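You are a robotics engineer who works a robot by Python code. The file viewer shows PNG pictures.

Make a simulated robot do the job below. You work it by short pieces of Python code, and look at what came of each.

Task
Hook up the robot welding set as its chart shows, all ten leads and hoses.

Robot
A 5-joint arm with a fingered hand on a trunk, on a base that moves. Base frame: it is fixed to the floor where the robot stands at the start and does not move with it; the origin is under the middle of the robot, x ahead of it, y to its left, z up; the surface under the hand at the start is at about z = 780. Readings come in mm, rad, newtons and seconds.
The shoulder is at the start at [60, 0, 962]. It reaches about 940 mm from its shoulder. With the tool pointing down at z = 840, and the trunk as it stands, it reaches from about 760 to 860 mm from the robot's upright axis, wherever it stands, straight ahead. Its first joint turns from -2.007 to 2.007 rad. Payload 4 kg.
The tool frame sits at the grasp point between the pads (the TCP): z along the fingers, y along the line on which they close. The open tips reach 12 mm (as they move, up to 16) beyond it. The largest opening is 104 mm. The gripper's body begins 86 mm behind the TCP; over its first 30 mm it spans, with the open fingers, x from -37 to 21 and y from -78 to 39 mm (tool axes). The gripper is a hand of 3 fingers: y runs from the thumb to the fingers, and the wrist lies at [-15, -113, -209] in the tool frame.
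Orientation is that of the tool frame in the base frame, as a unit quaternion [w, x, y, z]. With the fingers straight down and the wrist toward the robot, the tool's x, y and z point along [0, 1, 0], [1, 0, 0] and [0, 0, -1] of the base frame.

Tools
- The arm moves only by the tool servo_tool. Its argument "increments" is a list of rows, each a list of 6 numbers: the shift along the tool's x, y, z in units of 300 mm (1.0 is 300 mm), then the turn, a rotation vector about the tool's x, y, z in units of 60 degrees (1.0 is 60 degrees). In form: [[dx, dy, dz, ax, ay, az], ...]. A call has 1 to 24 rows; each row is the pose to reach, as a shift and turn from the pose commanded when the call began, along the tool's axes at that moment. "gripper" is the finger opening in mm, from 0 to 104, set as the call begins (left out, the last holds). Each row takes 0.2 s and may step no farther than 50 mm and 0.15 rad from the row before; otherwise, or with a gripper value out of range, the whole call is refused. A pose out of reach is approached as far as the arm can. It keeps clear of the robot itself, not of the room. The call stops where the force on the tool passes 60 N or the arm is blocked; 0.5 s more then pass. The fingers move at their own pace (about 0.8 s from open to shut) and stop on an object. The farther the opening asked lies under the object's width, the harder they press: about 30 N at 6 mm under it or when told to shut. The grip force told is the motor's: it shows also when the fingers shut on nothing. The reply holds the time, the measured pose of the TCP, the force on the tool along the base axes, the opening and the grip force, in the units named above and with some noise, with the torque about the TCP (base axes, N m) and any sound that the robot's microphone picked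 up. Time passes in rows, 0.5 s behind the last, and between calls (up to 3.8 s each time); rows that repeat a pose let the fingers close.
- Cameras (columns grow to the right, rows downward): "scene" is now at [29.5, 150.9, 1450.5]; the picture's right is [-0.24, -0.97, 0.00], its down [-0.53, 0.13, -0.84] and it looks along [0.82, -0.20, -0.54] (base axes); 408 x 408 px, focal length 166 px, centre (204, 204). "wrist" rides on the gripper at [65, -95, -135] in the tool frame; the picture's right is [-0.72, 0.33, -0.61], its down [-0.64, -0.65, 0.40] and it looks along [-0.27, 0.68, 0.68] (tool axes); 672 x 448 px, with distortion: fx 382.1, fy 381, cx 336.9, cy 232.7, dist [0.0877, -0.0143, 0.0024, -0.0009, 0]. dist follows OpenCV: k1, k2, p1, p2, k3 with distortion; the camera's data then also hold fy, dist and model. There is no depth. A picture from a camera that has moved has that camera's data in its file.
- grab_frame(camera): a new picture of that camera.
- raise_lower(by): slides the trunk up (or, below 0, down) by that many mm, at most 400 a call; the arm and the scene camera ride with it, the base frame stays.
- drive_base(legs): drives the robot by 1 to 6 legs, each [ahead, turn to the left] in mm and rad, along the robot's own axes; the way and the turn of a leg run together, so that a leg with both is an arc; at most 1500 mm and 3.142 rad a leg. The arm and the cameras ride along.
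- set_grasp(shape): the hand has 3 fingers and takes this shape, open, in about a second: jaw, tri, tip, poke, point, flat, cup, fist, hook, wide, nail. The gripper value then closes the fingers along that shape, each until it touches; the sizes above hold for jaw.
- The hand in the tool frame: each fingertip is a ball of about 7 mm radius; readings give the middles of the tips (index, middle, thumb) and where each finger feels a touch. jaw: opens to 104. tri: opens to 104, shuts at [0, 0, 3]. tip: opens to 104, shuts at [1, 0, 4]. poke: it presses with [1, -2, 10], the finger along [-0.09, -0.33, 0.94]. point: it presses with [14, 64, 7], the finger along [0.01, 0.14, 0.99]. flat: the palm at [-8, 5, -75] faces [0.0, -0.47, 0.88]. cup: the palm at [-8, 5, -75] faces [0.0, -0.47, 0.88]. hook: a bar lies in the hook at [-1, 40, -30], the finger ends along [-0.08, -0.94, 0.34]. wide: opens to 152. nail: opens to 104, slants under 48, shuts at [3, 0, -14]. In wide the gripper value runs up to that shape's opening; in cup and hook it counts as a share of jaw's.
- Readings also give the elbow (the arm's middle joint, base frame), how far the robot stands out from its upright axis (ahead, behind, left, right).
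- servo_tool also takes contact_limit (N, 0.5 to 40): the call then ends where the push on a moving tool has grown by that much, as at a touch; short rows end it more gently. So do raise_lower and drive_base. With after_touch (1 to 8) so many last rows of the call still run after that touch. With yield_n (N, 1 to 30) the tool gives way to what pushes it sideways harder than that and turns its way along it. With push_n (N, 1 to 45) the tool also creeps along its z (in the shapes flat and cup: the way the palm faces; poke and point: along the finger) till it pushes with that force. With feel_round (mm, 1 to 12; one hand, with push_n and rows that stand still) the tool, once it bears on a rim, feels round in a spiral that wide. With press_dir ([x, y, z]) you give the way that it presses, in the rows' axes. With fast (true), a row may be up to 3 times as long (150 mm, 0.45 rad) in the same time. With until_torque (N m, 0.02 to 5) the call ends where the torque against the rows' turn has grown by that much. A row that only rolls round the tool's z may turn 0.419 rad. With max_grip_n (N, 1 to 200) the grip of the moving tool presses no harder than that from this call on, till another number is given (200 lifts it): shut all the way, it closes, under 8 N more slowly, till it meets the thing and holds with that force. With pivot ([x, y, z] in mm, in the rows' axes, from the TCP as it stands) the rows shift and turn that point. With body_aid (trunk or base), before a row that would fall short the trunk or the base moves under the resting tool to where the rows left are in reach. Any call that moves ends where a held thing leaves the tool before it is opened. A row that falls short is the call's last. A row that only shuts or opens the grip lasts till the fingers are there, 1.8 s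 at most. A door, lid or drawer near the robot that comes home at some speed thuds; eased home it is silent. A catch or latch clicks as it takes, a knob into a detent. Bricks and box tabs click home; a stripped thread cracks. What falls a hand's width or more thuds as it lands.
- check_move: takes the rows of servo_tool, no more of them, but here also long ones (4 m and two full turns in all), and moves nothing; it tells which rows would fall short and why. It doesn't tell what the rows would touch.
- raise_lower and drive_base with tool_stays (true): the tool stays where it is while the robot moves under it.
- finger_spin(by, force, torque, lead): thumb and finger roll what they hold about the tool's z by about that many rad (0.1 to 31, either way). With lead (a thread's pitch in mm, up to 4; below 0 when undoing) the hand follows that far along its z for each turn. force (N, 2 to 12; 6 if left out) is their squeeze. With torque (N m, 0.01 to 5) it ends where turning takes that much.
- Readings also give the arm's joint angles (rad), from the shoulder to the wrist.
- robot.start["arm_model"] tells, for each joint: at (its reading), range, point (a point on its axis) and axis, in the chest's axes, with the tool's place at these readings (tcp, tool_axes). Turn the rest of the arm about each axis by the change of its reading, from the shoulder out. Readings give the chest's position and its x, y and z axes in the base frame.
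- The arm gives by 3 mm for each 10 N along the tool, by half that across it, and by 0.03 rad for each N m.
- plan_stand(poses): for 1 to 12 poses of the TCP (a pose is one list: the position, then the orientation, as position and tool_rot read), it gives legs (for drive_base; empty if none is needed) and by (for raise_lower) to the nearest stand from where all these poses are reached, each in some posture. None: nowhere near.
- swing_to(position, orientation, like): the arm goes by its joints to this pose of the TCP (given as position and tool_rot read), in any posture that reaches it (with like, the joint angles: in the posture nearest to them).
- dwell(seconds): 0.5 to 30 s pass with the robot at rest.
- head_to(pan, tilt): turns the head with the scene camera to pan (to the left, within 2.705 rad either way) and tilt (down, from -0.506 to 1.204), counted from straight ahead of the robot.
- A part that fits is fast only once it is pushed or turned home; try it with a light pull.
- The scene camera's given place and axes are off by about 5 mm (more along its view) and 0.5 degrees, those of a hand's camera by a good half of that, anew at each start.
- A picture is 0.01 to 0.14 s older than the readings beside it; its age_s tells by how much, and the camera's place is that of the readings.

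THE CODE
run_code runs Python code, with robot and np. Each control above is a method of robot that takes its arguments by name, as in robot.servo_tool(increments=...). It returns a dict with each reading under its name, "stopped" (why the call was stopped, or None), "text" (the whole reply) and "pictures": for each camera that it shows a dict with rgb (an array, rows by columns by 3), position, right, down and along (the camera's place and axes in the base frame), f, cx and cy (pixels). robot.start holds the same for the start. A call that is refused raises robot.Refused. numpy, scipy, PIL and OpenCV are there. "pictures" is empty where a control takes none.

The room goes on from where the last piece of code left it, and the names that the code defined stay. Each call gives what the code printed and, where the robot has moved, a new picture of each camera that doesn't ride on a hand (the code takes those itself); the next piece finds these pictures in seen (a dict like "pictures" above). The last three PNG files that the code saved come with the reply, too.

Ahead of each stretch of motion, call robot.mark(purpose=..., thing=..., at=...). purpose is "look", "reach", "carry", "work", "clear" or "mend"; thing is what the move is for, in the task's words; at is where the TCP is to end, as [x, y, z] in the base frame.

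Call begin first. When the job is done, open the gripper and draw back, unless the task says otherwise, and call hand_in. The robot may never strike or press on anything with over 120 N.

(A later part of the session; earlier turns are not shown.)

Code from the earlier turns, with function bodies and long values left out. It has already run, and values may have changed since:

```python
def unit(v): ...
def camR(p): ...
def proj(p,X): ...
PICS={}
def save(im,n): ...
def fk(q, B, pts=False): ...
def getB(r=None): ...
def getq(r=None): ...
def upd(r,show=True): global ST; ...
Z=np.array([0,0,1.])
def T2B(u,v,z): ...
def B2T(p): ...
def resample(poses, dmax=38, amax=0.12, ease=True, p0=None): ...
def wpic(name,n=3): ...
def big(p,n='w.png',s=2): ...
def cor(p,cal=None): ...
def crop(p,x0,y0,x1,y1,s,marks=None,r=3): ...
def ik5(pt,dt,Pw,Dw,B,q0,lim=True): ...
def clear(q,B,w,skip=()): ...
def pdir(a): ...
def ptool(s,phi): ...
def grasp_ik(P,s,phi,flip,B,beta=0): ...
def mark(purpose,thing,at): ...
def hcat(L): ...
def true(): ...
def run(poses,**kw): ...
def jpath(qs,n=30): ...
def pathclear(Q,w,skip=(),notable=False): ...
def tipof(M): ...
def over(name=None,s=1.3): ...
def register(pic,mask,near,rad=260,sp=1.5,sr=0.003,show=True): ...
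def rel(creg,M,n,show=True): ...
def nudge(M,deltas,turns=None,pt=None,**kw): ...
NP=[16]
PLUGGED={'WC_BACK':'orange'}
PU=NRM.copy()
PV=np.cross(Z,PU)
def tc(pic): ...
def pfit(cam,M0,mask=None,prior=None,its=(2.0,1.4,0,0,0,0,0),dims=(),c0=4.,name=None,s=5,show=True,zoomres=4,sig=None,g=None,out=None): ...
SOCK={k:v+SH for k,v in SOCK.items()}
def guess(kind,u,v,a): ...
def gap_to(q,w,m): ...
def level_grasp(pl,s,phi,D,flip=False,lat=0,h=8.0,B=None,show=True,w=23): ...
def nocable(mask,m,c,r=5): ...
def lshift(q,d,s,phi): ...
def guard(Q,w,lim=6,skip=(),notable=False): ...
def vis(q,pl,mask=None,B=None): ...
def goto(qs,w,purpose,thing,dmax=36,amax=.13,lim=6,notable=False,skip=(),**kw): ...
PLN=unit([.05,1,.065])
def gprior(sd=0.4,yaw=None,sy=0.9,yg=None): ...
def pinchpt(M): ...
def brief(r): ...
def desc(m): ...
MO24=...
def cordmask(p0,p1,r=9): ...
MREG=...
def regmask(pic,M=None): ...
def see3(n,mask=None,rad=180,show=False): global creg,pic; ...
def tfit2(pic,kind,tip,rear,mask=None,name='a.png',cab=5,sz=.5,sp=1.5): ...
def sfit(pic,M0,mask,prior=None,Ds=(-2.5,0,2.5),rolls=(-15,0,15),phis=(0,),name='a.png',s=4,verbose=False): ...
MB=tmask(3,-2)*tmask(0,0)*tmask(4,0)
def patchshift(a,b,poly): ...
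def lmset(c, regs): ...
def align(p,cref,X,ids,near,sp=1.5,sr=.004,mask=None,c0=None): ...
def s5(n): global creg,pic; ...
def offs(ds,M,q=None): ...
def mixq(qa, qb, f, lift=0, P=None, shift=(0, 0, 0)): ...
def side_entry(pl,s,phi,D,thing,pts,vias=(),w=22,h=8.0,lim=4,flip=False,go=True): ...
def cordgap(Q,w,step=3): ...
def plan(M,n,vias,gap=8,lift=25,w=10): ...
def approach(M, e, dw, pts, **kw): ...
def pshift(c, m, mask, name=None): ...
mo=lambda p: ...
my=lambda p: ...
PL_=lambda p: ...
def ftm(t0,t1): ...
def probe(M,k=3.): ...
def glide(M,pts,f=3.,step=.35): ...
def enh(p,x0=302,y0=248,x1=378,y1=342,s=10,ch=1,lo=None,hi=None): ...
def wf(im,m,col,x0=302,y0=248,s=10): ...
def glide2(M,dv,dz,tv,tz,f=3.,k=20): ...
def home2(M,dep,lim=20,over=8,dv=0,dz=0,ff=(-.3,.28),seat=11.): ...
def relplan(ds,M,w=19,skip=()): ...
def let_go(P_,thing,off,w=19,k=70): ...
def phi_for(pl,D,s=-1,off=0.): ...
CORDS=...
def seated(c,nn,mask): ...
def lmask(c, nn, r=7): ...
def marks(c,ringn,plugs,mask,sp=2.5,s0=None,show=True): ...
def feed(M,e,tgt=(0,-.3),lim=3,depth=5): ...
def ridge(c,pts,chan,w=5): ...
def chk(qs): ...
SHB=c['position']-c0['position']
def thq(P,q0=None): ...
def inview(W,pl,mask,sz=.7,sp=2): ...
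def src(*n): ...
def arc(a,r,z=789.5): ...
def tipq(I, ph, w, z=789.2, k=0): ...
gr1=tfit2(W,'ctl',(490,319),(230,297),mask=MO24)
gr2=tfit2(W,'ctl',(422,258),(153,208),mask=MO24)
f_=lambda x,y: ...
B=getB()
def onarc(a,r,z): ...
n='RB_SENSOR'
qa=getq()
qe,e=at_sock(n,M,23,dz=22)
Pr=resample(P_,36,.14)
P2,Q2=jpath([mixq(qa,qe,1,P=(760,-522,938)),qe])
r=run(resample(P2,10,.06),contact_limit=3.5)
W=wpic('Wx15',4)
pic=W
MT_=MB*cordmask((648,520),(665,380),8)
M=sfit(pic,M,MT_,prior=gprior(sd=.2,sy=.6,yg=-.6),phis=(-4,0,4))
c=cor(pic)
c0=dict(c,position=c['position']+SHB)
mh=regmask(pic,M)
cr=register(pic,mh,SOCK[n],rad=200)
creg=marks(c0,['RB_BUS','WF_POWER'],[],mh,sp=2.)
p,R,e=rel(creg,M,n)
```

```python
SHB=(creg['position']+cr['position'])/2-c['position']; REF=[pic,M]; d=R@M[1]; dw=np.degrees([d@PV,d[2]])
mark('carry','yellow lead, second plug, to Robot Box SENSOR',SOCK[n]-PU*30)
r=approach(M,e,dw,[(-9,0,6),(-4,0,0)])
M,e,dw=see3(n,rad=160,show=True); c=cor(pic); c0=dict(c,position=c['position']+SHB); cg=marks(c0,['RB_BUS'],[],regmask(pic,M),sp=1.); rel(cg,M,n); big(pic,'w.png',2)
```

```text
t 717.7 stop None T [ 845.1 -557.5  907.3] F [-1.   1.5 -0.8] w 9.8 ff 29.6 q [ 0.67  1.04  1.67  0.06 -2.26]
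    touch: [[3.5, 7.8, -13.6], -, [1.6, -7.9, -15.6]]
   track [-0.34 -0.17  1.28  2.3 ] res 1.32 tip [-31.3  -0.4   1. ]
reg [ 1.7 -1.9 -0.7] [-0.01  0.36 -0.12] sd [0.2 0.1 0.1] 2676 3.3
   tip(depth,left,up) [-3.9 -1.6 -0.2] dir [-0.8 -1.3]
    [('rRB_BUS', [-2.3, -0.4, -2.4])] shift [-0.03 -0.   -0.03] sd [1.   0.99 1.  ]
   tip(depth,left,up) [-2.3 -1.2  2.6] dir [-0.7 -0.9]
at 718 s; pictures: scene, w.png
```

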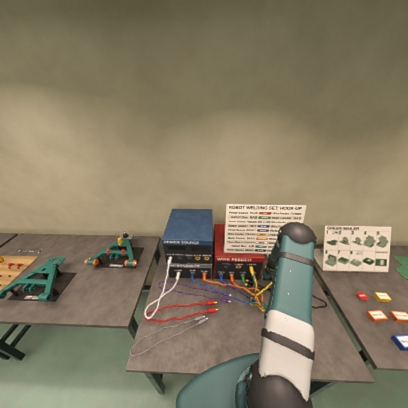

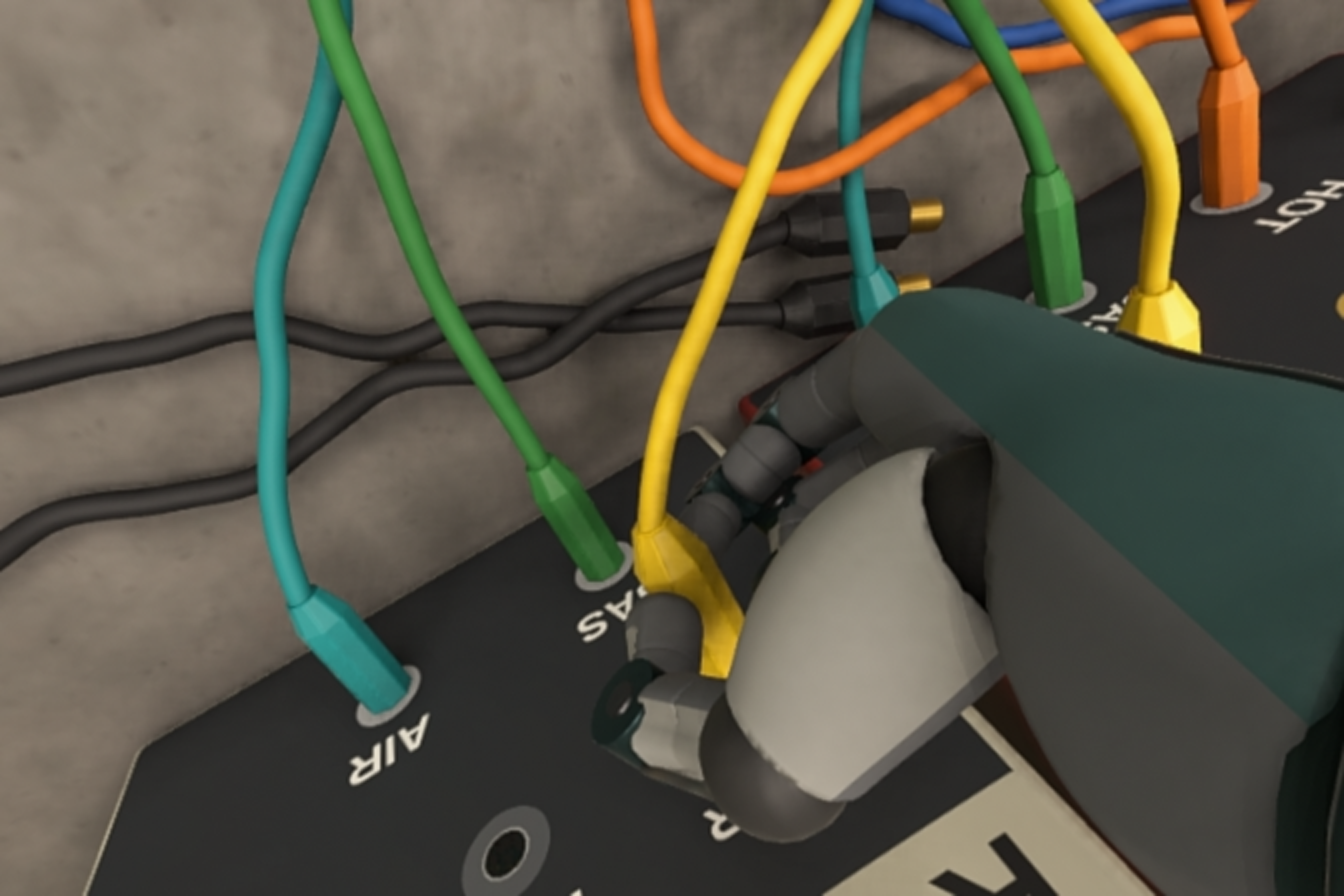

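```python
mark('work','yellow lead, second plug, into SENSOR',SOCK[n]-PU*20)
p0=true()[0]; r=feed(M,e,(0,-.8)); print(B2T(true()[0]-p0).round(1)); M,e,dw=see3(n,rad=160,show=True)
```

```text
t 719.8 stop stopped in row 7: the force on the tool changed by as much a T [ 849.1 -554.3  906.5] F [-0.9  2.  -1.1] w 10.1 ff 30.0 q [ 0.66  1.05  1.66  0.06 -2.25]
    touch: [[2.3, 6.8, -14.0], -, [3.4, -7.9, -14.7]]
[ 2.5  1.2 -1. ]
   track [-0.35 -0.11  1.53  2.2 ] res 1.33 tip [-31.2  -0.4   1.2]
reg [ 2.8 -0.8 -1. ] [-0.03  0.4   0.01] sd [0.2 0.1 0.1] 2733 3.4
   tip(depth,left,up) [-0.3  0.5 -1.6] dir [-1.  -1.3]
at 720 s; pictures: scene
```

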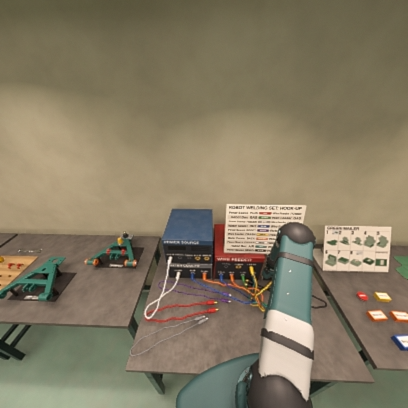

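```python
print(PLN, [k for k in PICS if k.startswith('Wx')] if 'PICS' in globals() else None); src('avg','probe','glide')
for yw in (-7,-5,-3,-1,1,3):
    m=M
    for k in range(2): m,cost=pfit(tc(pic),m,MT_,prior=gprior(sd=.3,sy=.1,yg=-.6,yaw=yw),its=(1.4,1,0,0,0,0),show=False)
    p,R,e_=rel(creg,m,n,show=False); print(yw,round(cost,3),tipof(m).round(1),e_.round(1))
save(crop(pic,290,230,400,360,8),'w.png')
```

```text
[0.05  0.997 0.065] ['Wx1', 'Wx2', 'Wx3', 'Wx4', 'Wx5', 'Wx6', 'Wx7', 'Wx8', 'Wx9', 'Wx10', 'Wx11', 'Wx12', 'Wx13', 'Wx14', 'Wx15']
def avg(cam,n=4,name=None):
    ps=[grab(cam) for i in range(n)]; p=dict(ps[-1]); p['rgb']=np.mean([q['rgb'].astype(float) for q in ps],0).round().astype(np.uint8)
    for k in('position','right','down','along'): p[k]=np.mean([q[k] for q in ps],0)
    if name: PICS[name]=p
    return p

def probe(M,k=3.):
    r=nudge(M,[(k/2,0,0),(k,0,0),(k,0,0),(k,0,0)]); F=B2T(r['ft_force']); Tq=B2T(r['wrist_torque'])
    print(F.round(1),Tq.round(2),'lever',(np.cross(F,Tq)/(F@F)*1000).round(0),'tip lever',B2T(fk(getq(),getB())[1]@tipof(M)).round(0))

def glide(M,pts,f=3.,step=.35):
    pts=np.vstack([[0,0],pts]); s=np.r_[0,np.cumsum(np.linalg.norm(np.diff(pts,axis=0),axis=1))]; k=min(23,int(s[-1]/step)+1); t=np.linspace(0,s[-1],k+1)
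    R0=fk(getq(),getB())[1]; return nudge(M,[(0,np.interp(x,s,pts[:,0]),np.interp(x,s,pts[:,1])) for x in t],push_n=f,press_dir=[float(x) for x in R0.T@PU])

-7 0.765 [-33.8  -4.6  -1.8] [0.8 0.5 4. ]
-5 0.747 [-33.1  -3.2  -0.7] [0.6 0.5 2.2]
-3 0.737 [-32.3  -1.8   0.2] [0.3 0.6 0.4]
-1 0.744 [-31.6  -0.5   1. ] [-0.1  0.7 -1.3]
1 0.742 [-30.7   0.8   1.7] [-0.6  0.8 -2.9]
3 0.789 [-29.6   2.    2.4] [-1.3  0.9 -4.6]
at 720 s; pictures: w.png
```

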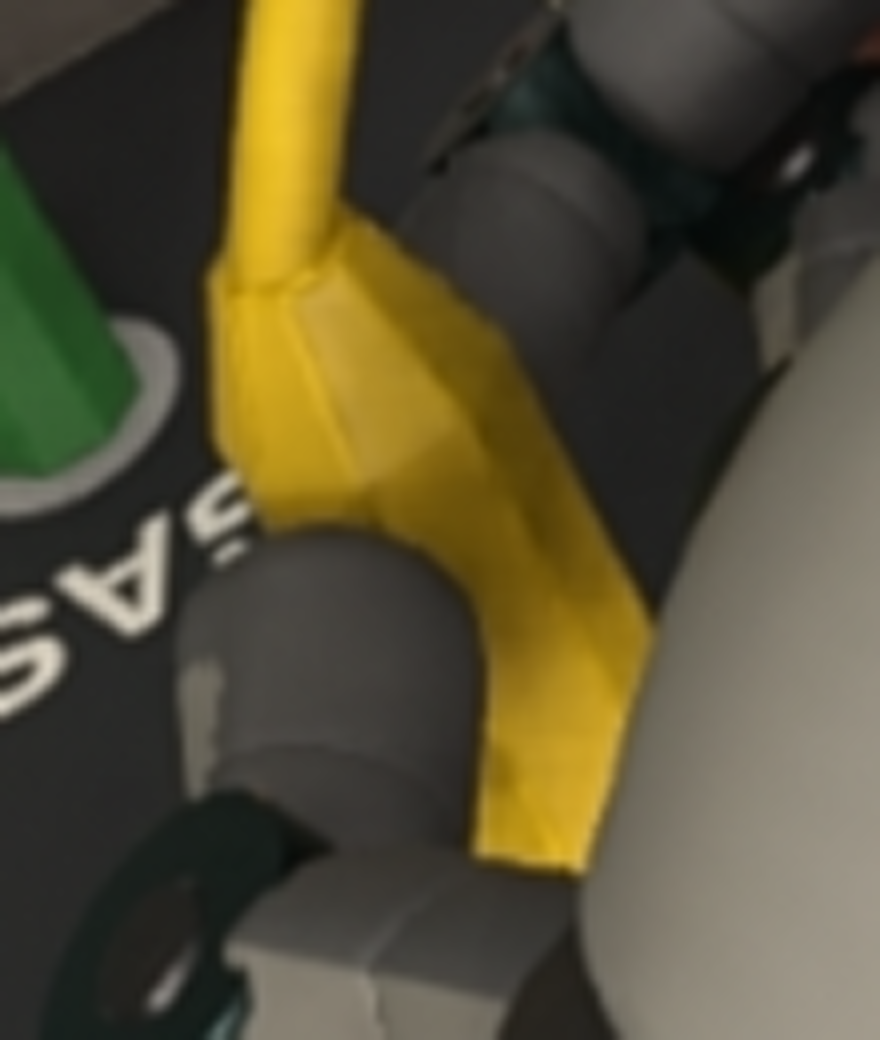

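```python
p0=true()[0]; r=glide2(M,-.5,2.6,0,1.5,k=12); print(B2T(true()[0]-p0).round(1)); M,e,dw=see3(n,rad=160,show=True)
```

```text
t 722.9 stop None T [ 847.8 -556.4  907.2] F [-2.5  1.8 -1.2] w 10.1 ff 29.8 q [ 0.66  1.04  1.67  0.03 -2.25]
    touch: [[3.1, 6.5, -13.8], -, [3.7, -7.6, -14.5]]
[1.4 0.3 1.4]
   track [-0.45 -0.16  1.6   2.4 ] res 1.54 tip [-31.1  -0.4   1.1]
reg [ 1.5 -2.2 -0.6] [-0.09  0.22  0.03] sd [0.2 0.1 0.1] 2861 3.4
   tip(depth,left,up) [-0.5 -0.6  0.8] dir [-1.1 -0.1]
at 723 s; pictures: scene
```

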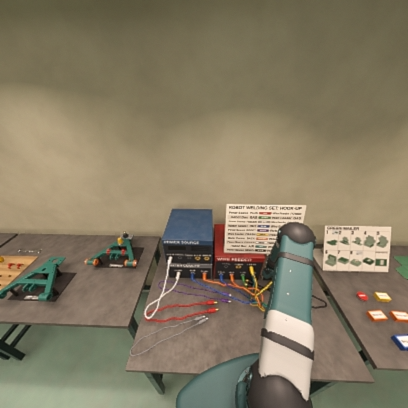

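```python
p0=true()[0]; r=glide2(M,.5,-6,0,-5,f=4,k=20); print(B2T(true()[0]-p0).round(1)); M,e,dw=see3(n,rad=160,show=True)
```

```text
t 727.2 stop None T [ 848.9 -554.8  905.2] F [-3.2  1.8 -0.2] w 10.4 ff 30.2 q [ 0.66  1.06  1.6   0.17 -2.25]
    touch: [[3.3, 6.8, -14.1], -, [3.0, -8.9, -15.0]]
[-1.4  1.3 -3.5]
   track [-0.92  0.33  1.86  2.27] res 1.76 tip [-30.4  -0.5   1.5]
reg [ 3.1 -1.6 -0.2] [-0.17  0.21 -0.12] sd [0.2 0.1 0.2] 2483 3.4
   tip(depth,left,up) [-0.1  0.5 -4.9] dir [-1.2 -5. ]
at 727 s; pictures: scene
```

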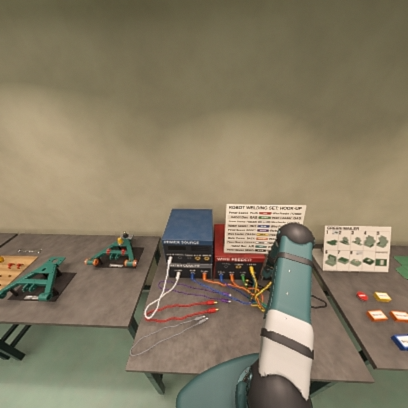

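```python
for yw in (-9,-7,-5,-3,-1,1,3):
    m=M
    for k in range(2): m,cost=pfit(tc(pic),m,MT_,prior=gprior(sd=.3,sy=.1,yg=-.6,yaw=yw),its=(1.4,1,0,0,0,0),show=False)
    p,R,e_=rel(creg,m,n,show=False); print(yw,round(cost,3),tipof(m).round(1),e_.round(1),np.degrees([(R@m[1])@PV,(R@m[1])[2]]).round(1))
print({k:B2T(v).round(1).tolist() for k,v in SOCK.items() if k.startswith('RB')})
ims=[crop(PICS[k],290,230,400,360,4) for k in ('Wx14','Wx15','V%d'%(NP[0]-2),'V%d'%NP[0])]; save(hcat(ims),'w.png')
good=[]
for k,p_ in PICS.items():
    try:
        c=cor(p_); X=(SOCK[n]-c['position'])@camR(c); uv=proj(c,[SOCK[n]])[0]
        if X[2]>30 and X[2]<330 and 20<uv[0]<650 and 20<uv[1]<428 and p_['rgb'].shape[1]==672 and MREG[int(uv[1]),int(uv[0])]: good.append((k,round(X[2])))
    except Exception as ex: pass
print(good)
```

```text
-9 0.925 [-33.4  -6.   -2.4] [1.5 0.2 2.3] [-1.5  5.5]
-7 0.869 [-32.8  -4.6  -1.4] [1.2 0.4 0.6] [-1.3  3. ]
-5 0.841 [-32.2  -3.2  -0.5] [ 0.9  0.5 -1.2] [-1.2  0.5]
-3 0.841 [-31.4  -1.9   0.4] [ 0.5  0.6 -2.9] [-1.1 -1.9]
-1 0.843 [-30.5  -0.5   1.2] [-0.1  0.7 -4.6] [-1.  -4.4]
1 0.899 [-29.5   0.6   1.8] [-0.9  0.8 -6.1] [-0.9 -6.9]
3 0.911 [-28.4   1.8   2.5] [-1.7  0.9 -7.6] [-0.8 -9.4]
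{'RB_SENSOR': [881.2, -546.7, 916.9], 'RB_BUS': [881.2, -616.7, 916.9], 'RB_JIG': [881.3, -696.3, 916.9], 'RB_GAS': [881.2, -566.3, 836.2], 'RB_AIR': [881.3, -647.0, 836.2]}
[('W3', 116), ('W25', 258), ('H1', 143), ('H4', 246)]
at 727 s; pictures: w.png
```

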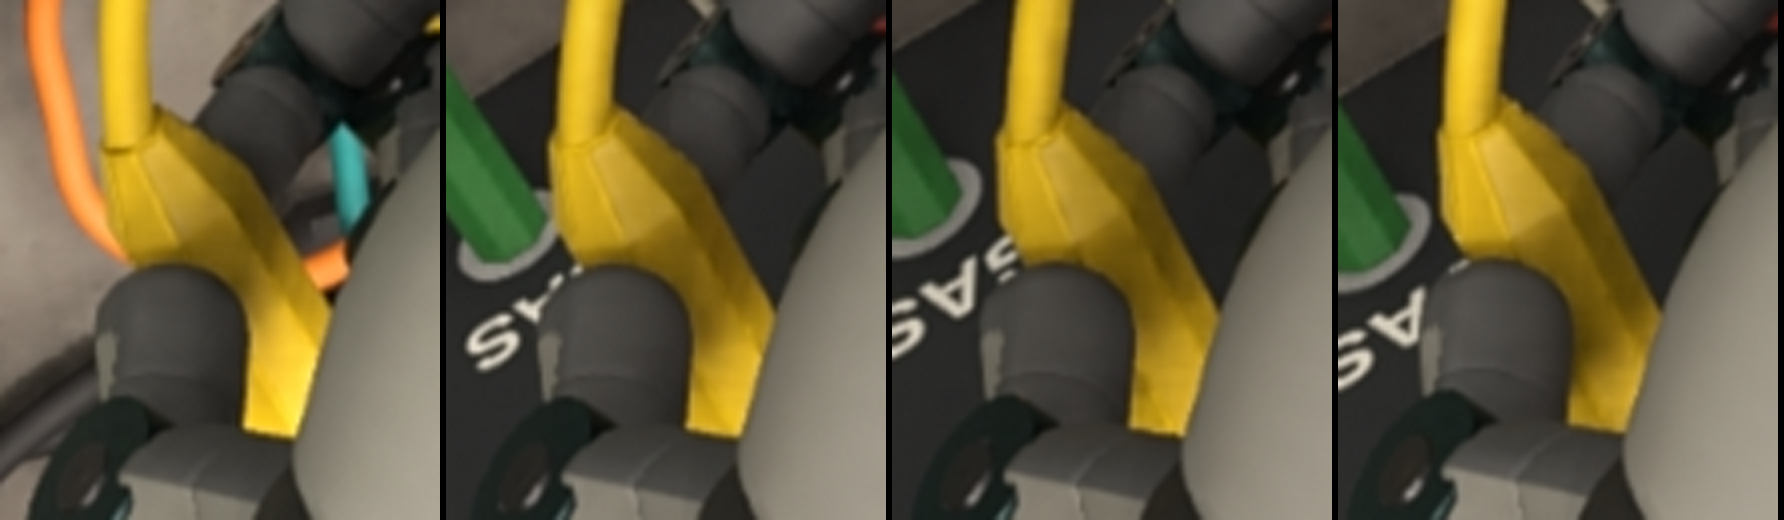

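```python
p0=true()[0]; r=nudge(M,[(k,0,0) for k in np.arange(.6,5,.6)],contact_limit=4); print(B2T(true()[0]-p0).round(1)); M,e,dw=see3(n,rad=160,show=True)
ims=[crop(PICS[k],290,230,400,360,4) for k in ('V%d'%(NP[0]-3),'V%d'%(NP[0]-2),'V%d'%(NP[0]-1),'V%d'%NP[0])]; save(hcat(ims),'w.png')
```

```text
t 728.8 stop stopped in row 5: the force on the tool changed by as much a T [ 849.4 -554.7  904.8] F [-1.5  2.8 -1.8] w 10.7 ff 29.8 q [ 0.66  1.06  1.6   0.17 -2.24]
    touch: [[2.0, 6.4, -12.3], -, [1.9, -9.5, -15.1]]
[ 0.5  0.  -0.4]
   track [-0.03  0.    1.76  3.66] res 1.48 tip [-31.3  -0.4   1.5]
reg [ 3.1 -1.8 -0.7] [-0.14  0.36 -0.1 ] sd [0.2 0.1 0.2] 2459 3.3
   tip(depth,left,up) [ 1.4  0.6 -5.5] dir [-1.2 -5.1]
at 729 s; pictures: scene, w.png
```

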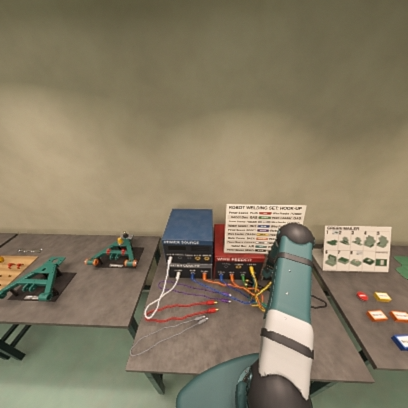

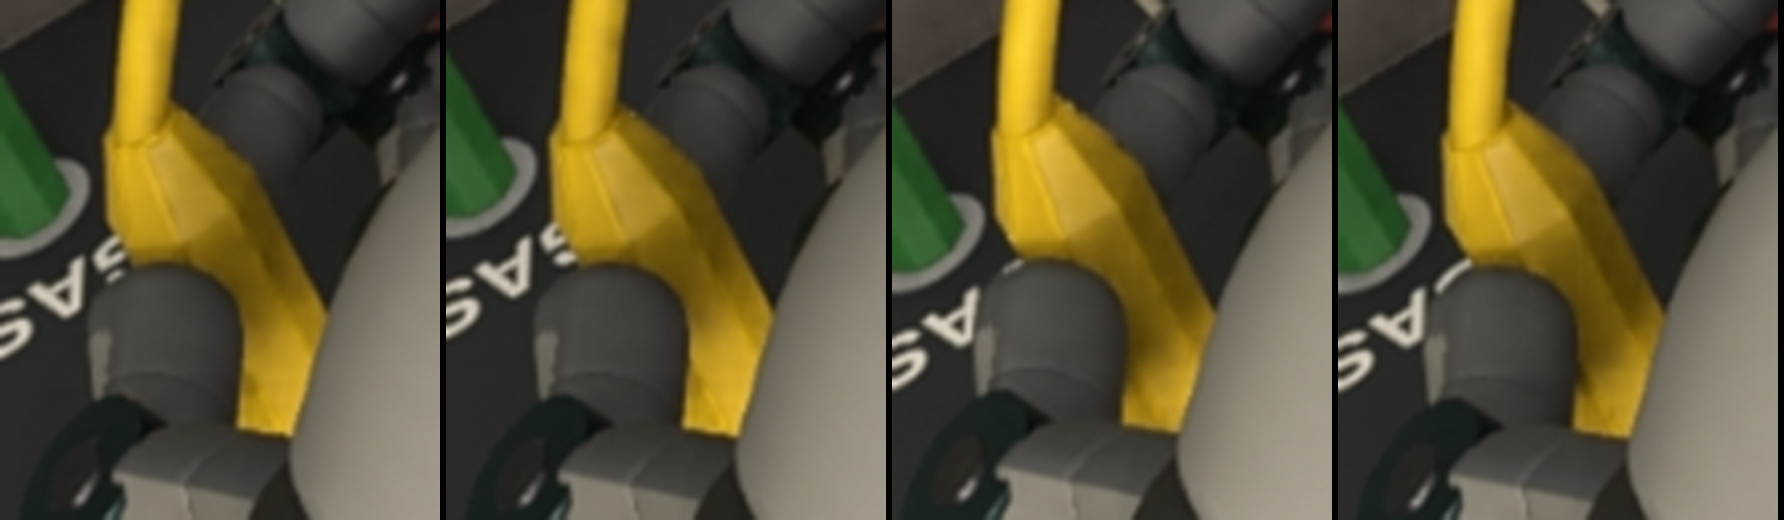

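```python
p0=true()[0]; R0=fk(getq(),getB())[1]; r=nudge(M,[(0,0,0)]*8,push_n=6.5,press_dir=[float(x) for x in R0.T@PU]); print(B2T(true()[0]-p0).round(1),B2T(r['ft_force']).round(2),B2T(r['wrist_torque']).round(3)); M,e,dw=see3(n,rad=160,show=True)
```

```text
t 730.6 stop None T [ 852.3 -554.   904.2] F [-2.2  1.1 -2.1] w 10.7 ff 30.3 q [ 0.66  1.07  1.58  0.18 -2.24]
    touch: [[2.2, 6.9, -13.7], -, [2.1, -9.1, -15.0]]
[ 3.7 -1.5 -1.4] [-2.17  1.13 -2.1 ] [-0.04 -0.03 -0.03]
   track [-0.01 -0.12  2.19  4.24] res 1.6 tip [-31.3  -0.4   1.7]
reg [2.9 0.  1.1] [-0.09  0.23  0.01] sd [0.2 0.1 0.2] 2613 3.5
   tip(depth,left,up) [ 4.9  0.8 -5.4] dir [-1.5 -5.4]
at 731 s; pictures: scene
```

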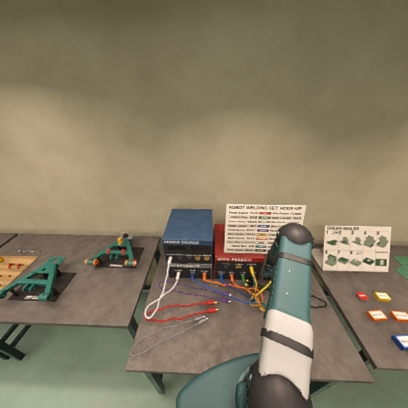

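```python
m=M
for k in range(2): m,cost=pfit(tc(pic),m,MT_,prior=gprior(sd=.3,sy=.1,yg=-.6,yaw=-6.7),its=(1.4,1,0,0,0,0),show=False)
p,R,e=rel(creg,m,n); M=m; A=p+R@pinchpt(M)-SOCK[n]; print('pinch',np.round([A@PU,A@PV,A[2]],1))
r=home2(M,e[0],dv=float(np.clip(-(A@PV),-1.5,1.5))*.7,dz=float(np.clip(-A[2],-2,2))*.6); print(r['text'][-400:])
```

```text
tip(depth,left,up) [ 6.1  0.6 -0. ] dir [-1.6  2.4]
pinch [-32.7   1.6  -1.6]
t 732.3 stop None T [ 860.3 -557.2  906.5] F [-14.3   4.9  -6.6] w 10.9 ff 30.1 q [ 0.66  1.08  1.54  0.22 -2.25]
    touch: [[2.1, 7.1, -13.2], -, [2.3, -7.9, -15.9]]
    heard: snap
snap [-0.08 -0.08  0.09]
416.2]
joints allow a turn about the tool's z of: [0.0, 0.0]
trunk travel left (down, up): [-803.0, 187.0]
robot x, y, heading: [330.8, -236.7, 0.562]
stands out: [546.0, 286.0, 326.0, 420.0]
chest position: [330.1, -237.5, 1288.7]
chest axes: [[0.8467, 0.532, 0.0008], [-0.532, 0.8467, -0.0007], [-0.001, 0.0002, 1.0]]
head pan, tilt: [-0.241, 0.574]
heard: snap
stops so far: 1, the hardest at 66 N
at 732 s; pictures: scene
```

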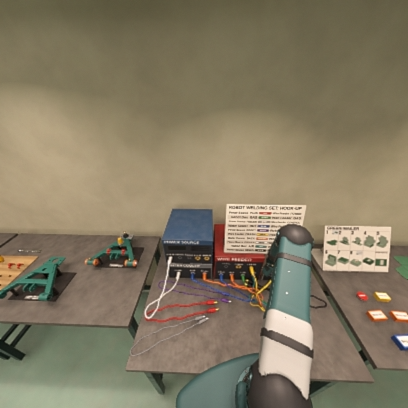

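```python
PLUGGED['RB_SENSOR']=1 if isinstance(PLUGGED,dict) else None
print(PLUGGED); CORDS.pop('yfree',None); CORDS['y2']=([(835,-547,917),(810,-505,898),(775,-450,870),(735,-390,835)],3)
rB=guess('pow',686,-187.5,-77.5); rA=guess('pow',727.7,-180,-85.5); print(desc(rB))
ph=phi_for(rB,28); print(ph); Pg=rB[0]-rB[1]*28
ql=grasp_ik(Pg+T2B(-10,-45,80),-1,ph,False,B)[0]
qs=offs([(-6,4,6),(-14,11,19),(-32,18,48),(-70,45,75)],M)
qs+=[mixq(qs[-1],ql,.4,P=(725,-410,985)),mixq(qs[-1],ql,.8,P=(685,-290,925)),ql]
P_,Q=jpath(qs); print(pathclear(Q[45:],19),cordgap(Q,19),[round(clear(x,B,19)['RB_SENSOR'][0],1) for x in Q[:100:10]]); print(vis(ql,rB),vis(ql,rA))
```

```text
{'WC_BACK': 'orange', 'RB_AIR': 'teal', 'WF_COLD': 'blue', 'WC_PUMP': 'white', 'PS_COOLER': 'white', 'WF_AIR': 'teal', 'WF_CRASH': 'yellow', 'WC_OUT': 'blue', 'WF_HOT': 'orange', 'WF_GAS': 'green', 'RB_GAS': 'green', 'RB_SENSOR': 1}
mid [ 686.  -187.5  790.5] ang -77.5 pitch 0.0 tip [ 694. -224.  790.] tail [ 680. -162.  790.]
-2.076080041857011
[('RB_SENSOR', 71.6, (0, 0)), ('WF', 74.2, (19, 0)), ('WF_CRASH', 76.2, (19, 0))] {'yarch': ((47.6, 36), 9), 'teal1': ((114.4, 0), 0), 'oloop': ((73.9, 6), 3), 'black': ((89.5, 2), 0), 'g2': ((62.6, 1), 0), 'g1': ((121.9, 0), 144), 'y2': ((5.6, 0), 12)} [np.float64(-0.9), np.float64(-0.9), np.float64(10.2), np.float64(32.3), np.float64(59.3), np.float64(83.0), np.float64(99.9), np.float64(116.3), np.float64(131.8), np.float64(146.3)]
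(23.0, [246.0, 292.0]) (30.0, [273.0, 244.0])
at 732 s; pictures: none, as the robot has not moved
```

```python
PLUGGED['RB_SENSOR']='yellow'
P1,Q1=jpath(qs[:3]); r=let_go(P1,'yellow lead',-PU*4.5+PV*1.2-Z*1.5)
Wy=wpic('Wy0'); save(Wy['rgb'],'a.png')
r=goto(qs[3:],28,'reach','red lead, first plug')
W=wpic('Wr0'); big(W,'w.png',2)
```

```text
t 734.6 stop None T [ 835.2 -540.4  954.1] F [ 1.  -0.7 -0.3] w 18.9 ff 0.0 q [ 0.65  0.91  1.73  0.19 -2.23]
path [('RB_SENSOR', 27.7, (0, 0)), ('WF', 39.1, (19, 0)), ('RB', 39.7, (19, 0))]
t 738.6 stop None T [ 675.4 -228.2  856. ] F [ 0.4 -0.1 -0.1] w 27.3 ff 0.0 q [ 0.13  1.09  2.33 -0.92  0.06]
at 739 s; pictures: scene, a.png, w.png
```

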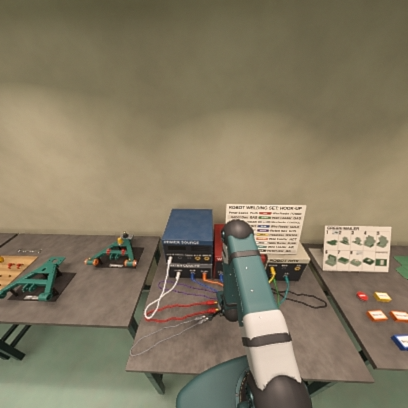

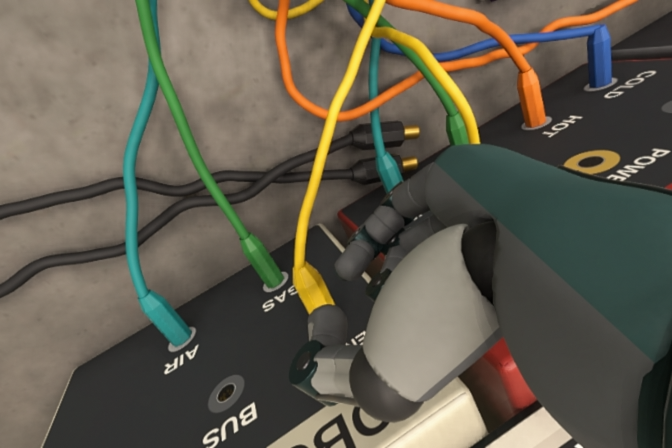

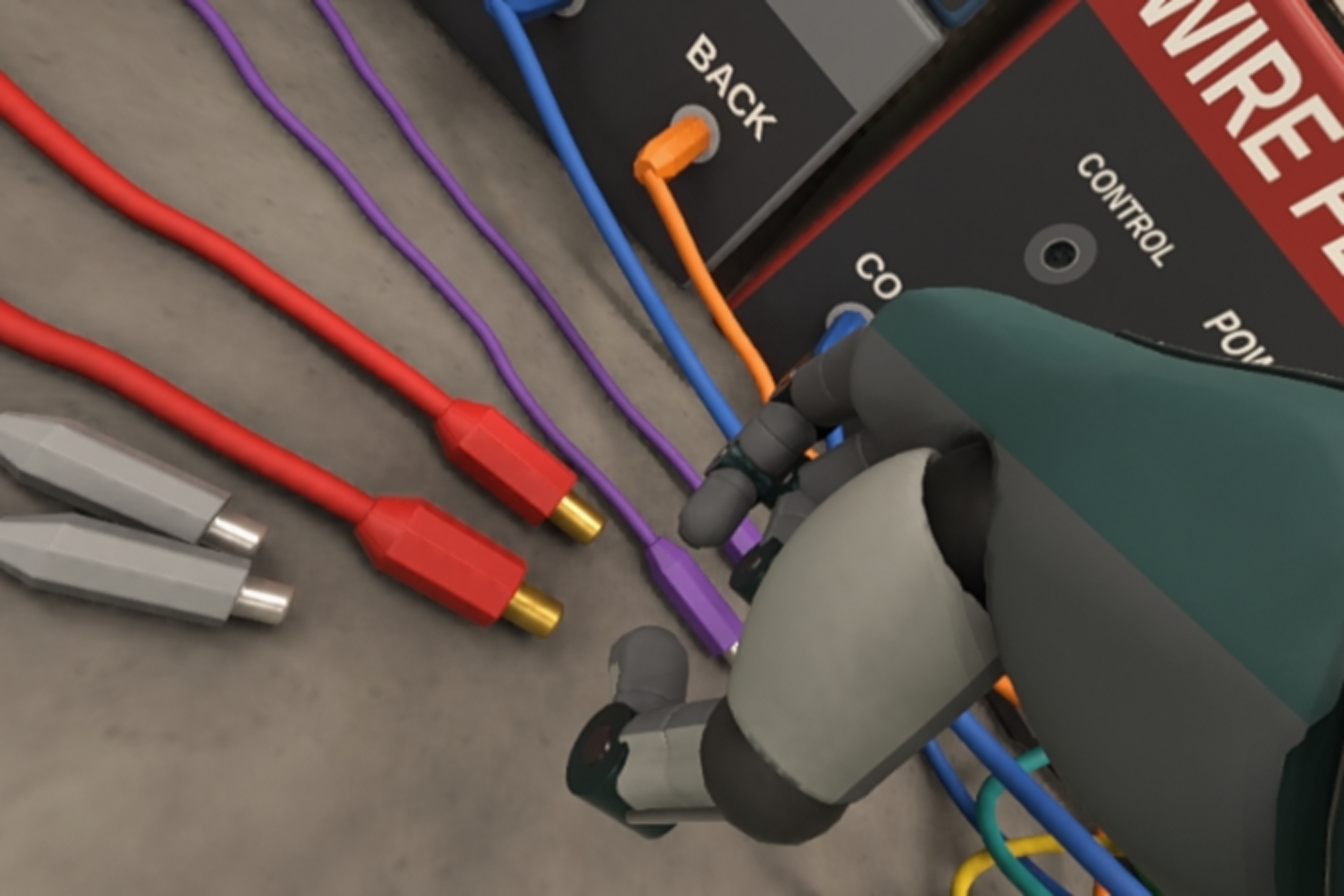

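```python
rA=tfit2(W,'pow',(596,530),(441,410),name='b.png'); rB=tfit2(W,'pow',(556,620),(362,515)); ph=phi_for(rB,28); print(ph)
for w_ in (26,28):
    q=level_grasp(rB,-1,ph,28,w=w_,h=10); print(gap_to(q,w_,rA),[gap_to(q,w_,g) for g in (gr1,gr2)])
FITKW=dict(g=1.5,c0=5); gr1=tfit2(W,'ctl',(290,606),(-25,540),name=None); gr2=tfit2(W,'ctl',(262,540),(-30,410),name=None); FITKW={}
S=over('Sx3')
```

```text
0.6 mid [ 728.2 -178.8  790.2] ang -84.3 pitch 0.3 tip [ 732. -216.  790.] tail [ 726. -153.  790.]
0.54 mid [ 686.5 -186.   790.5] ang -77.7 pitch 0.7 tip [ 694. -223.  791.] tail [ 681. -161.  790.]
-2.432653382244852
phi -2.432653382244852 e 0.0 off 0.0 q [ 0.02  1.33  2.09 -0.92  0.07] own (0.9, 24) [('WC_BACK', 105.4, 6), ('WF_COLD', 113.9, 36)]
(-5.5, 2) [(10.0, 27), (27.6, 24)]
phi -2.432653382244852 e 0.0 off 0.0 q [ 0.02  1.33  2.09 -0.92  0.07] own (1.7, 14) [('WC_BACK', 104.9, 6), ('WF_COLD', 113.9, 36)]
(-6.3, 2) [(9.9, 26), (27.6, 24)]
0.41 mid [ 634.4 -136.4  788. ] ang -63.1 pitch -0.2 tip [ 649. -164.  788.] tail [ 623. -113.  788.]
0.86 mid [ 648.4 -114.7  787.1] ang -72.8 pitch -0.8 tip [ 658. -145.  787.] tail [641. -90. 787.]
at 739 s; pictures: b.png, a.png, o2.png
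```

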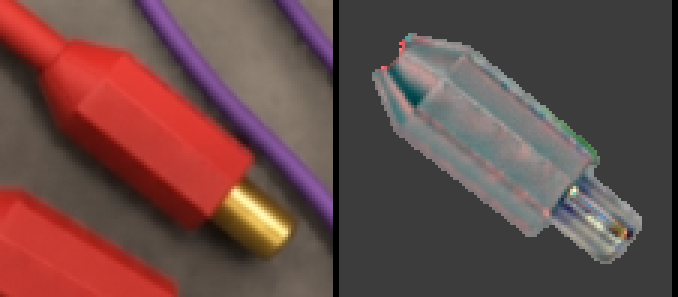

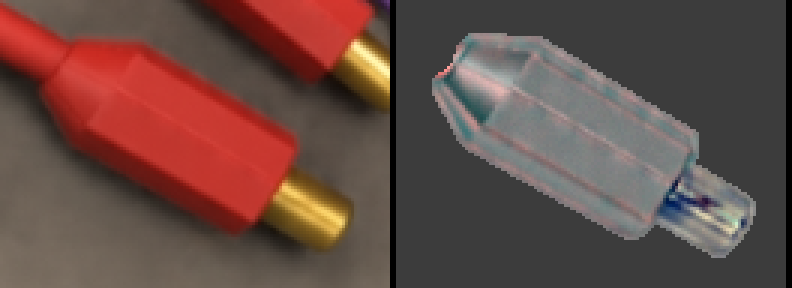

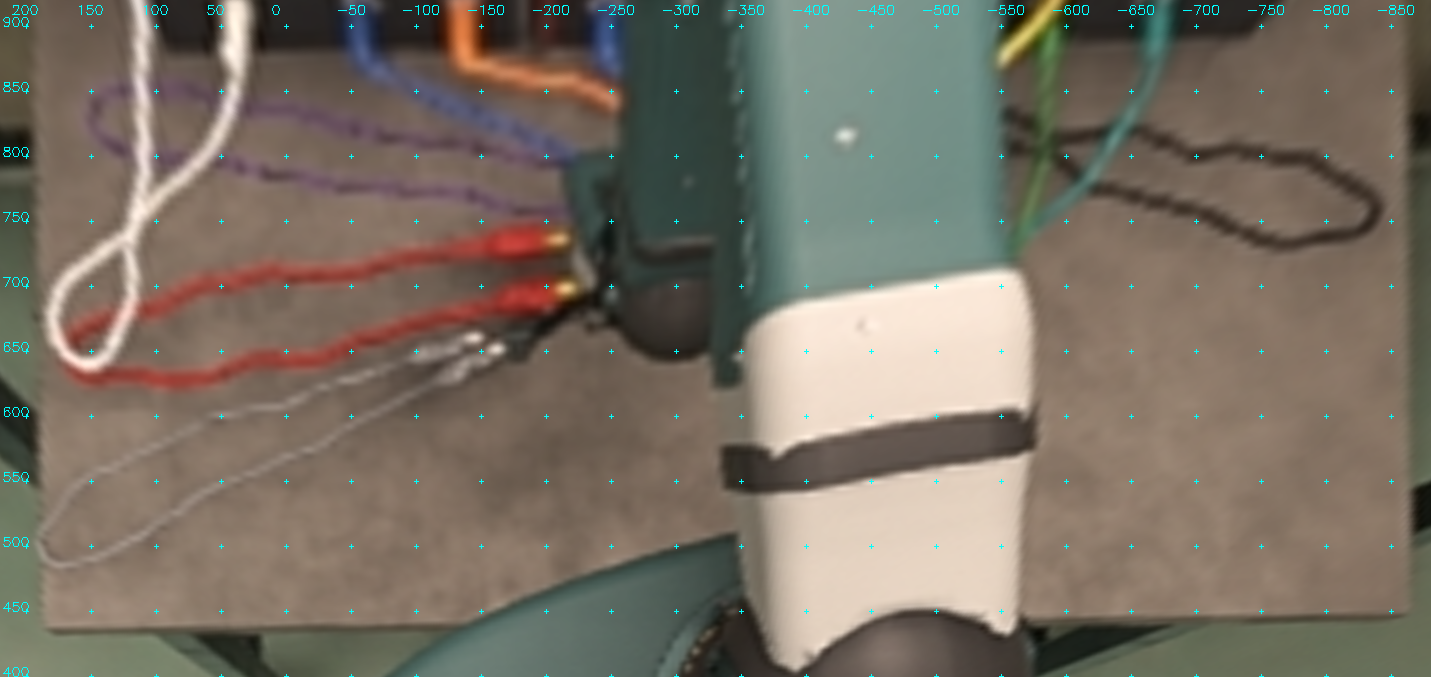

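```python
w_=28; qs=[level_grasp(rB,-1,ph,28,w=w_,h=h,lat=l,show=False) for h,l in ((36,0),(21,-1),(15.5,-5),(10.3,-9.5))]
P_,Q=jpath(qs); print([gap_to(q,w_,rA)[0] for q in Q[::10]],[gap_to(q,w_,rB)[0] for q in Q[::10]],min(gap_to(q,w_,gr1) for q in Q[::5])); guard(Q,w_,0)
mark('reach','red lead, first plug',fk(qs[-1],B)[0]); r=run(resample(P_[:31],20,.1,ease=False)+resample(P_[30:],5,.05),gripper=w_,contact_limit=4)
W=wpic('Wr1'); big(W,'w.png',2); g=(rB[0]+unit(np.cross(Z,rB[1]))*-6,)+rB[1:]; rB=inview(W,g,nocable(MO24,g,cor(W),6))
```

```text
[72.2, 60.6, 50.8, 42.7, 35.0, 27.9, 21.3, 14.7, 8.5, 3.3, 0.9, 0.6, 1.9] [63.0, 53.2, 45.2, 38.6, 32.5, 26.6, 20.7, 14.7, 9.1, 5.7, 2.1, -1.9, -5.7] (11.4, 24)
path [('table', 2.7, (0, 120)), ('WC_BACK', 102.1, (6, 81)), ('WF_COLD', 116.2, (36, 89))]
t 743.2 stop stopped in row 15: the force on the tool changed by as much  T [ 684.8 -180.4  790.7] F [-0.1  1.2  1.9] w 27.9 ff 0.1 q [ 0.01  1.29  2.13 -0.92  0.07]
    touch: [[-0.5, 37.5, -10.4], -, -]
1.05 mid [ 684.7 -186.6  790.7] ang -68.4 pitch 0.6 tip [ 699. -221.  791.] tail [ 675. -162.  790.] D 27.8 axis [ 0.9 -3.6  0.9] yaw 9.2
at 743 s; pictures: scene, w.png, a.png
```

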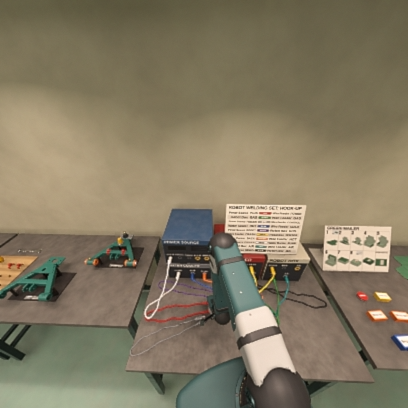

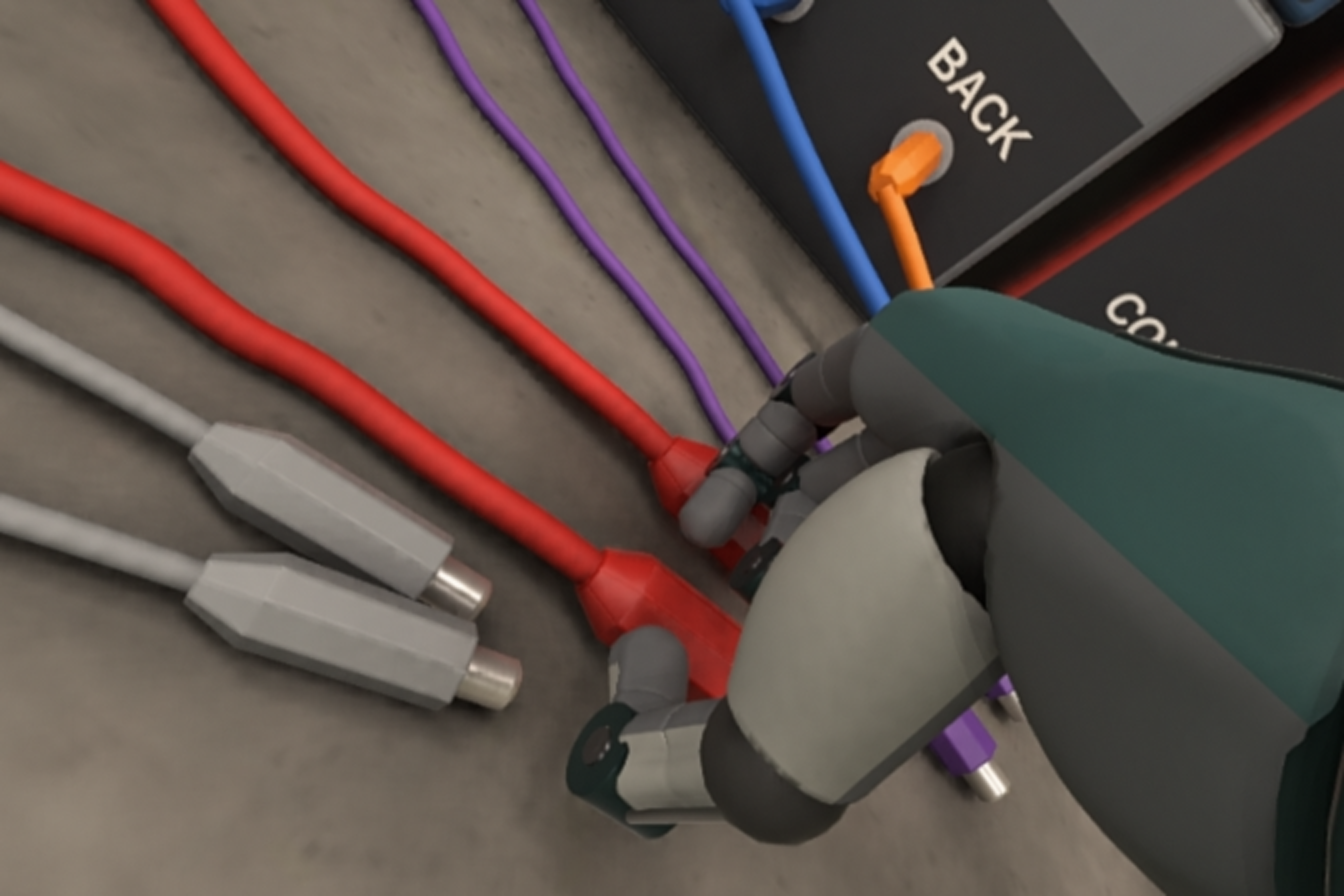

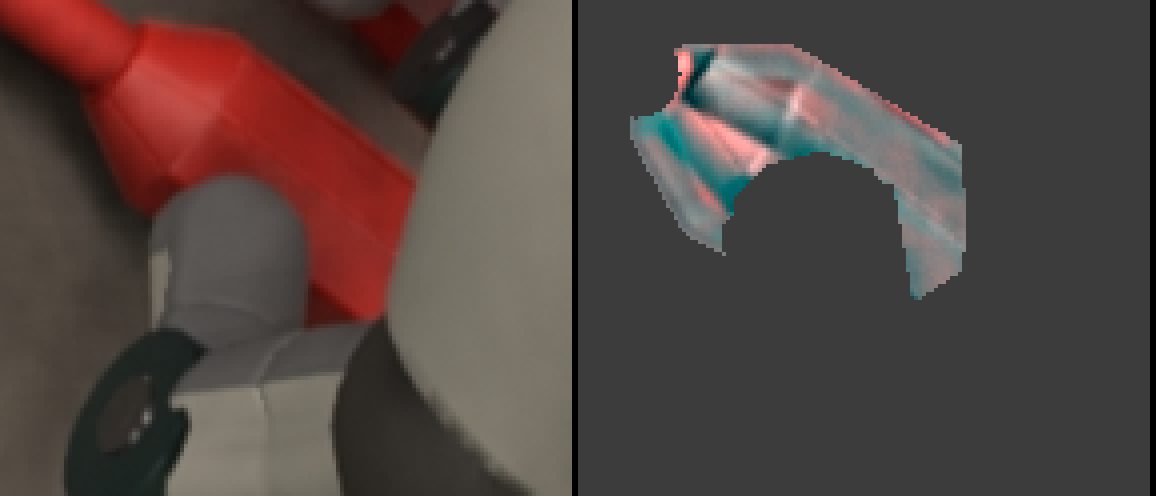

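```python
rB=(T2B(686.5,-186,790.5)+pdir(-77.7)*20,pdir(-77.7),rB[2],rB[3])
q=lshift(getq(),Z*26+T2B(-9,-6,0),-1,ph); mark('reach','red lead, first plug: draw it clear of its neighbour',fk(q,B)[0])
r=run(resample(jpath([q])[0],13,.1)); r=upd(robot.servo_tool(increments=[[0]*6],gripper=58),False); brief(r)
print([k for k in r.keys()]); p,R=true(); ft=np.array(r['fingertips']); print(ft, (ft-p)@R if np.abs(ft).max()>300 else '')
W=wpic('Wr2'); big(W,'w.png',2)
```

```text
t 744.4 stop None T [ 674.6 -185.7  814.1] F [-0.5 -0.3 -0.3] w 27.9 ff 0.0 q [ 0.02  1.21  2.22 -0.92  0.08]
t 745.3 stop None T [ 674.6 -185.6  813.8] F [-0.5 -1.   0.1] w 57.8 ff 0.1 q [ 0.02  1.21  2.21 -0.92  0.08]
['stopped', 'text', 't', 'position', 'tool_rot', 'ft_force', 'mean force', 'wrist_torque', 'gripper_width', 'finger_force', 'shape', 'fingertips', 'joint angles', 'elbow', "joints allow a turn about the tool's z of", 'trunk travel left (down, up)', 'robot x, y, heading', 'stands out', 'chest position', 'chest axes', 'head pan, tilt', 'stops so far', 'pictures']
[[  0.3  35.8  -7.1]
 [ -8.8  -4.3 -47.2]
 [ -0.3 -37.2  -6.1]]
at 745 s; pictures: scene, w.png
```

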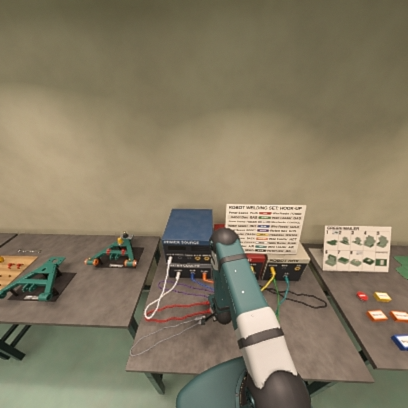

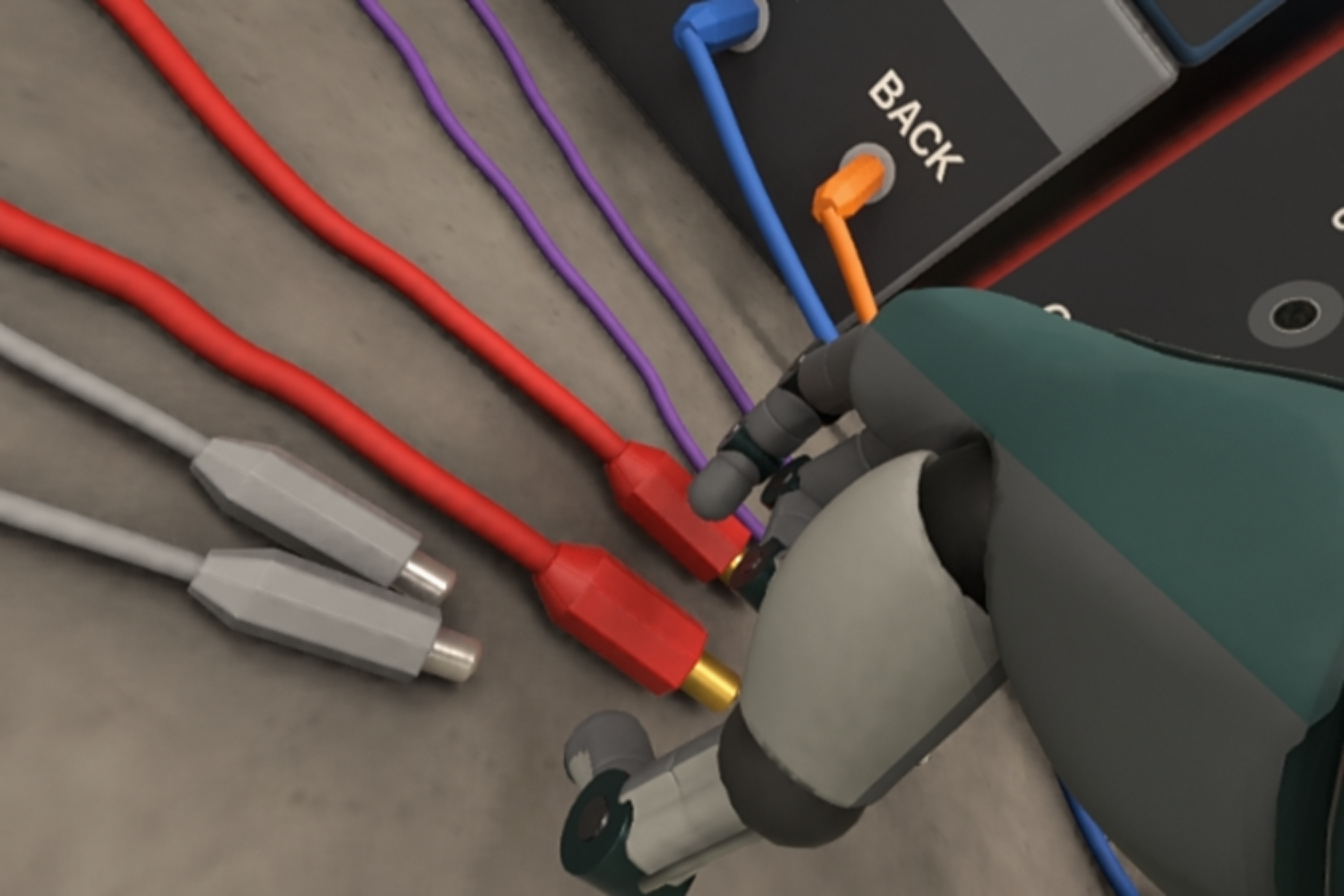

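```python
rB=tfit2(W,'pow',(735,695),(543,565),name=None); 
r=upd(robot.servo_tool(increments=[[0]*6],gripper=80),False); p,R=true(); ft=(np.array(r['fingertips'])-p)@R; print(ft.round(1))
def iq(u,v,z,ph,tp,q0=None):
    return ik5(tp,ptool(-1,ph)[1],T2B(u,v,z),Z,getB(),getq() if q0 is None else q0)[0]
pts=[(707,-186.5,812),(706.5,-186.5,790),(722,-185,789),(706,-186.5,789.5),(690,-189,790),(695,-188,812)]
qs=[iq(*x,ph,ft[0]) for x in pts]
for q in qs: p,R=fk(q,B); print(B2T(ft@R.T+p).round(0).tolist())
W=wpic('Wr3'); big(W,'w.png',2)
```

```text
0.63 mid [ 685.2 -188.6  790.7] ang -76.7 pitch -1.3 tip [ 694. -225.  790.] tail [ 679. -163.  791.]
[[ 323.5 -598.3  830. ]
 [ 280.2 -629.1  879.1]
 [ 239.8 -641.9  827.2]]
[[707.0, -187.0, 813.0], [663.0, -160.0, 762.0], [619.0, -152.0, 812.0]]
[[706.0, -187.0, 791.0], [662.0, -161.0, 740.0], [618.0, -153.0, 790.0]]
[[722.0, -185.0, 790.0], [683.0, -152.0, 739.0], [641.0, -136.0, 789.0]]
[[706.0, -187.0, 790.0], [661.0, -162.0, 739.0], [617.0, -154.0, 789.0]]
[[690.0, -189.0, 791.0], [643.0, -168.0, 740.0], [599.0, -165.0, 791.0]]
[[695.0, -188.0, 813.0], [649.0, -164.0, 762.0], [606.0, -158.0, 812.0]]
at 746 s; pictures: scene, w.png
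```

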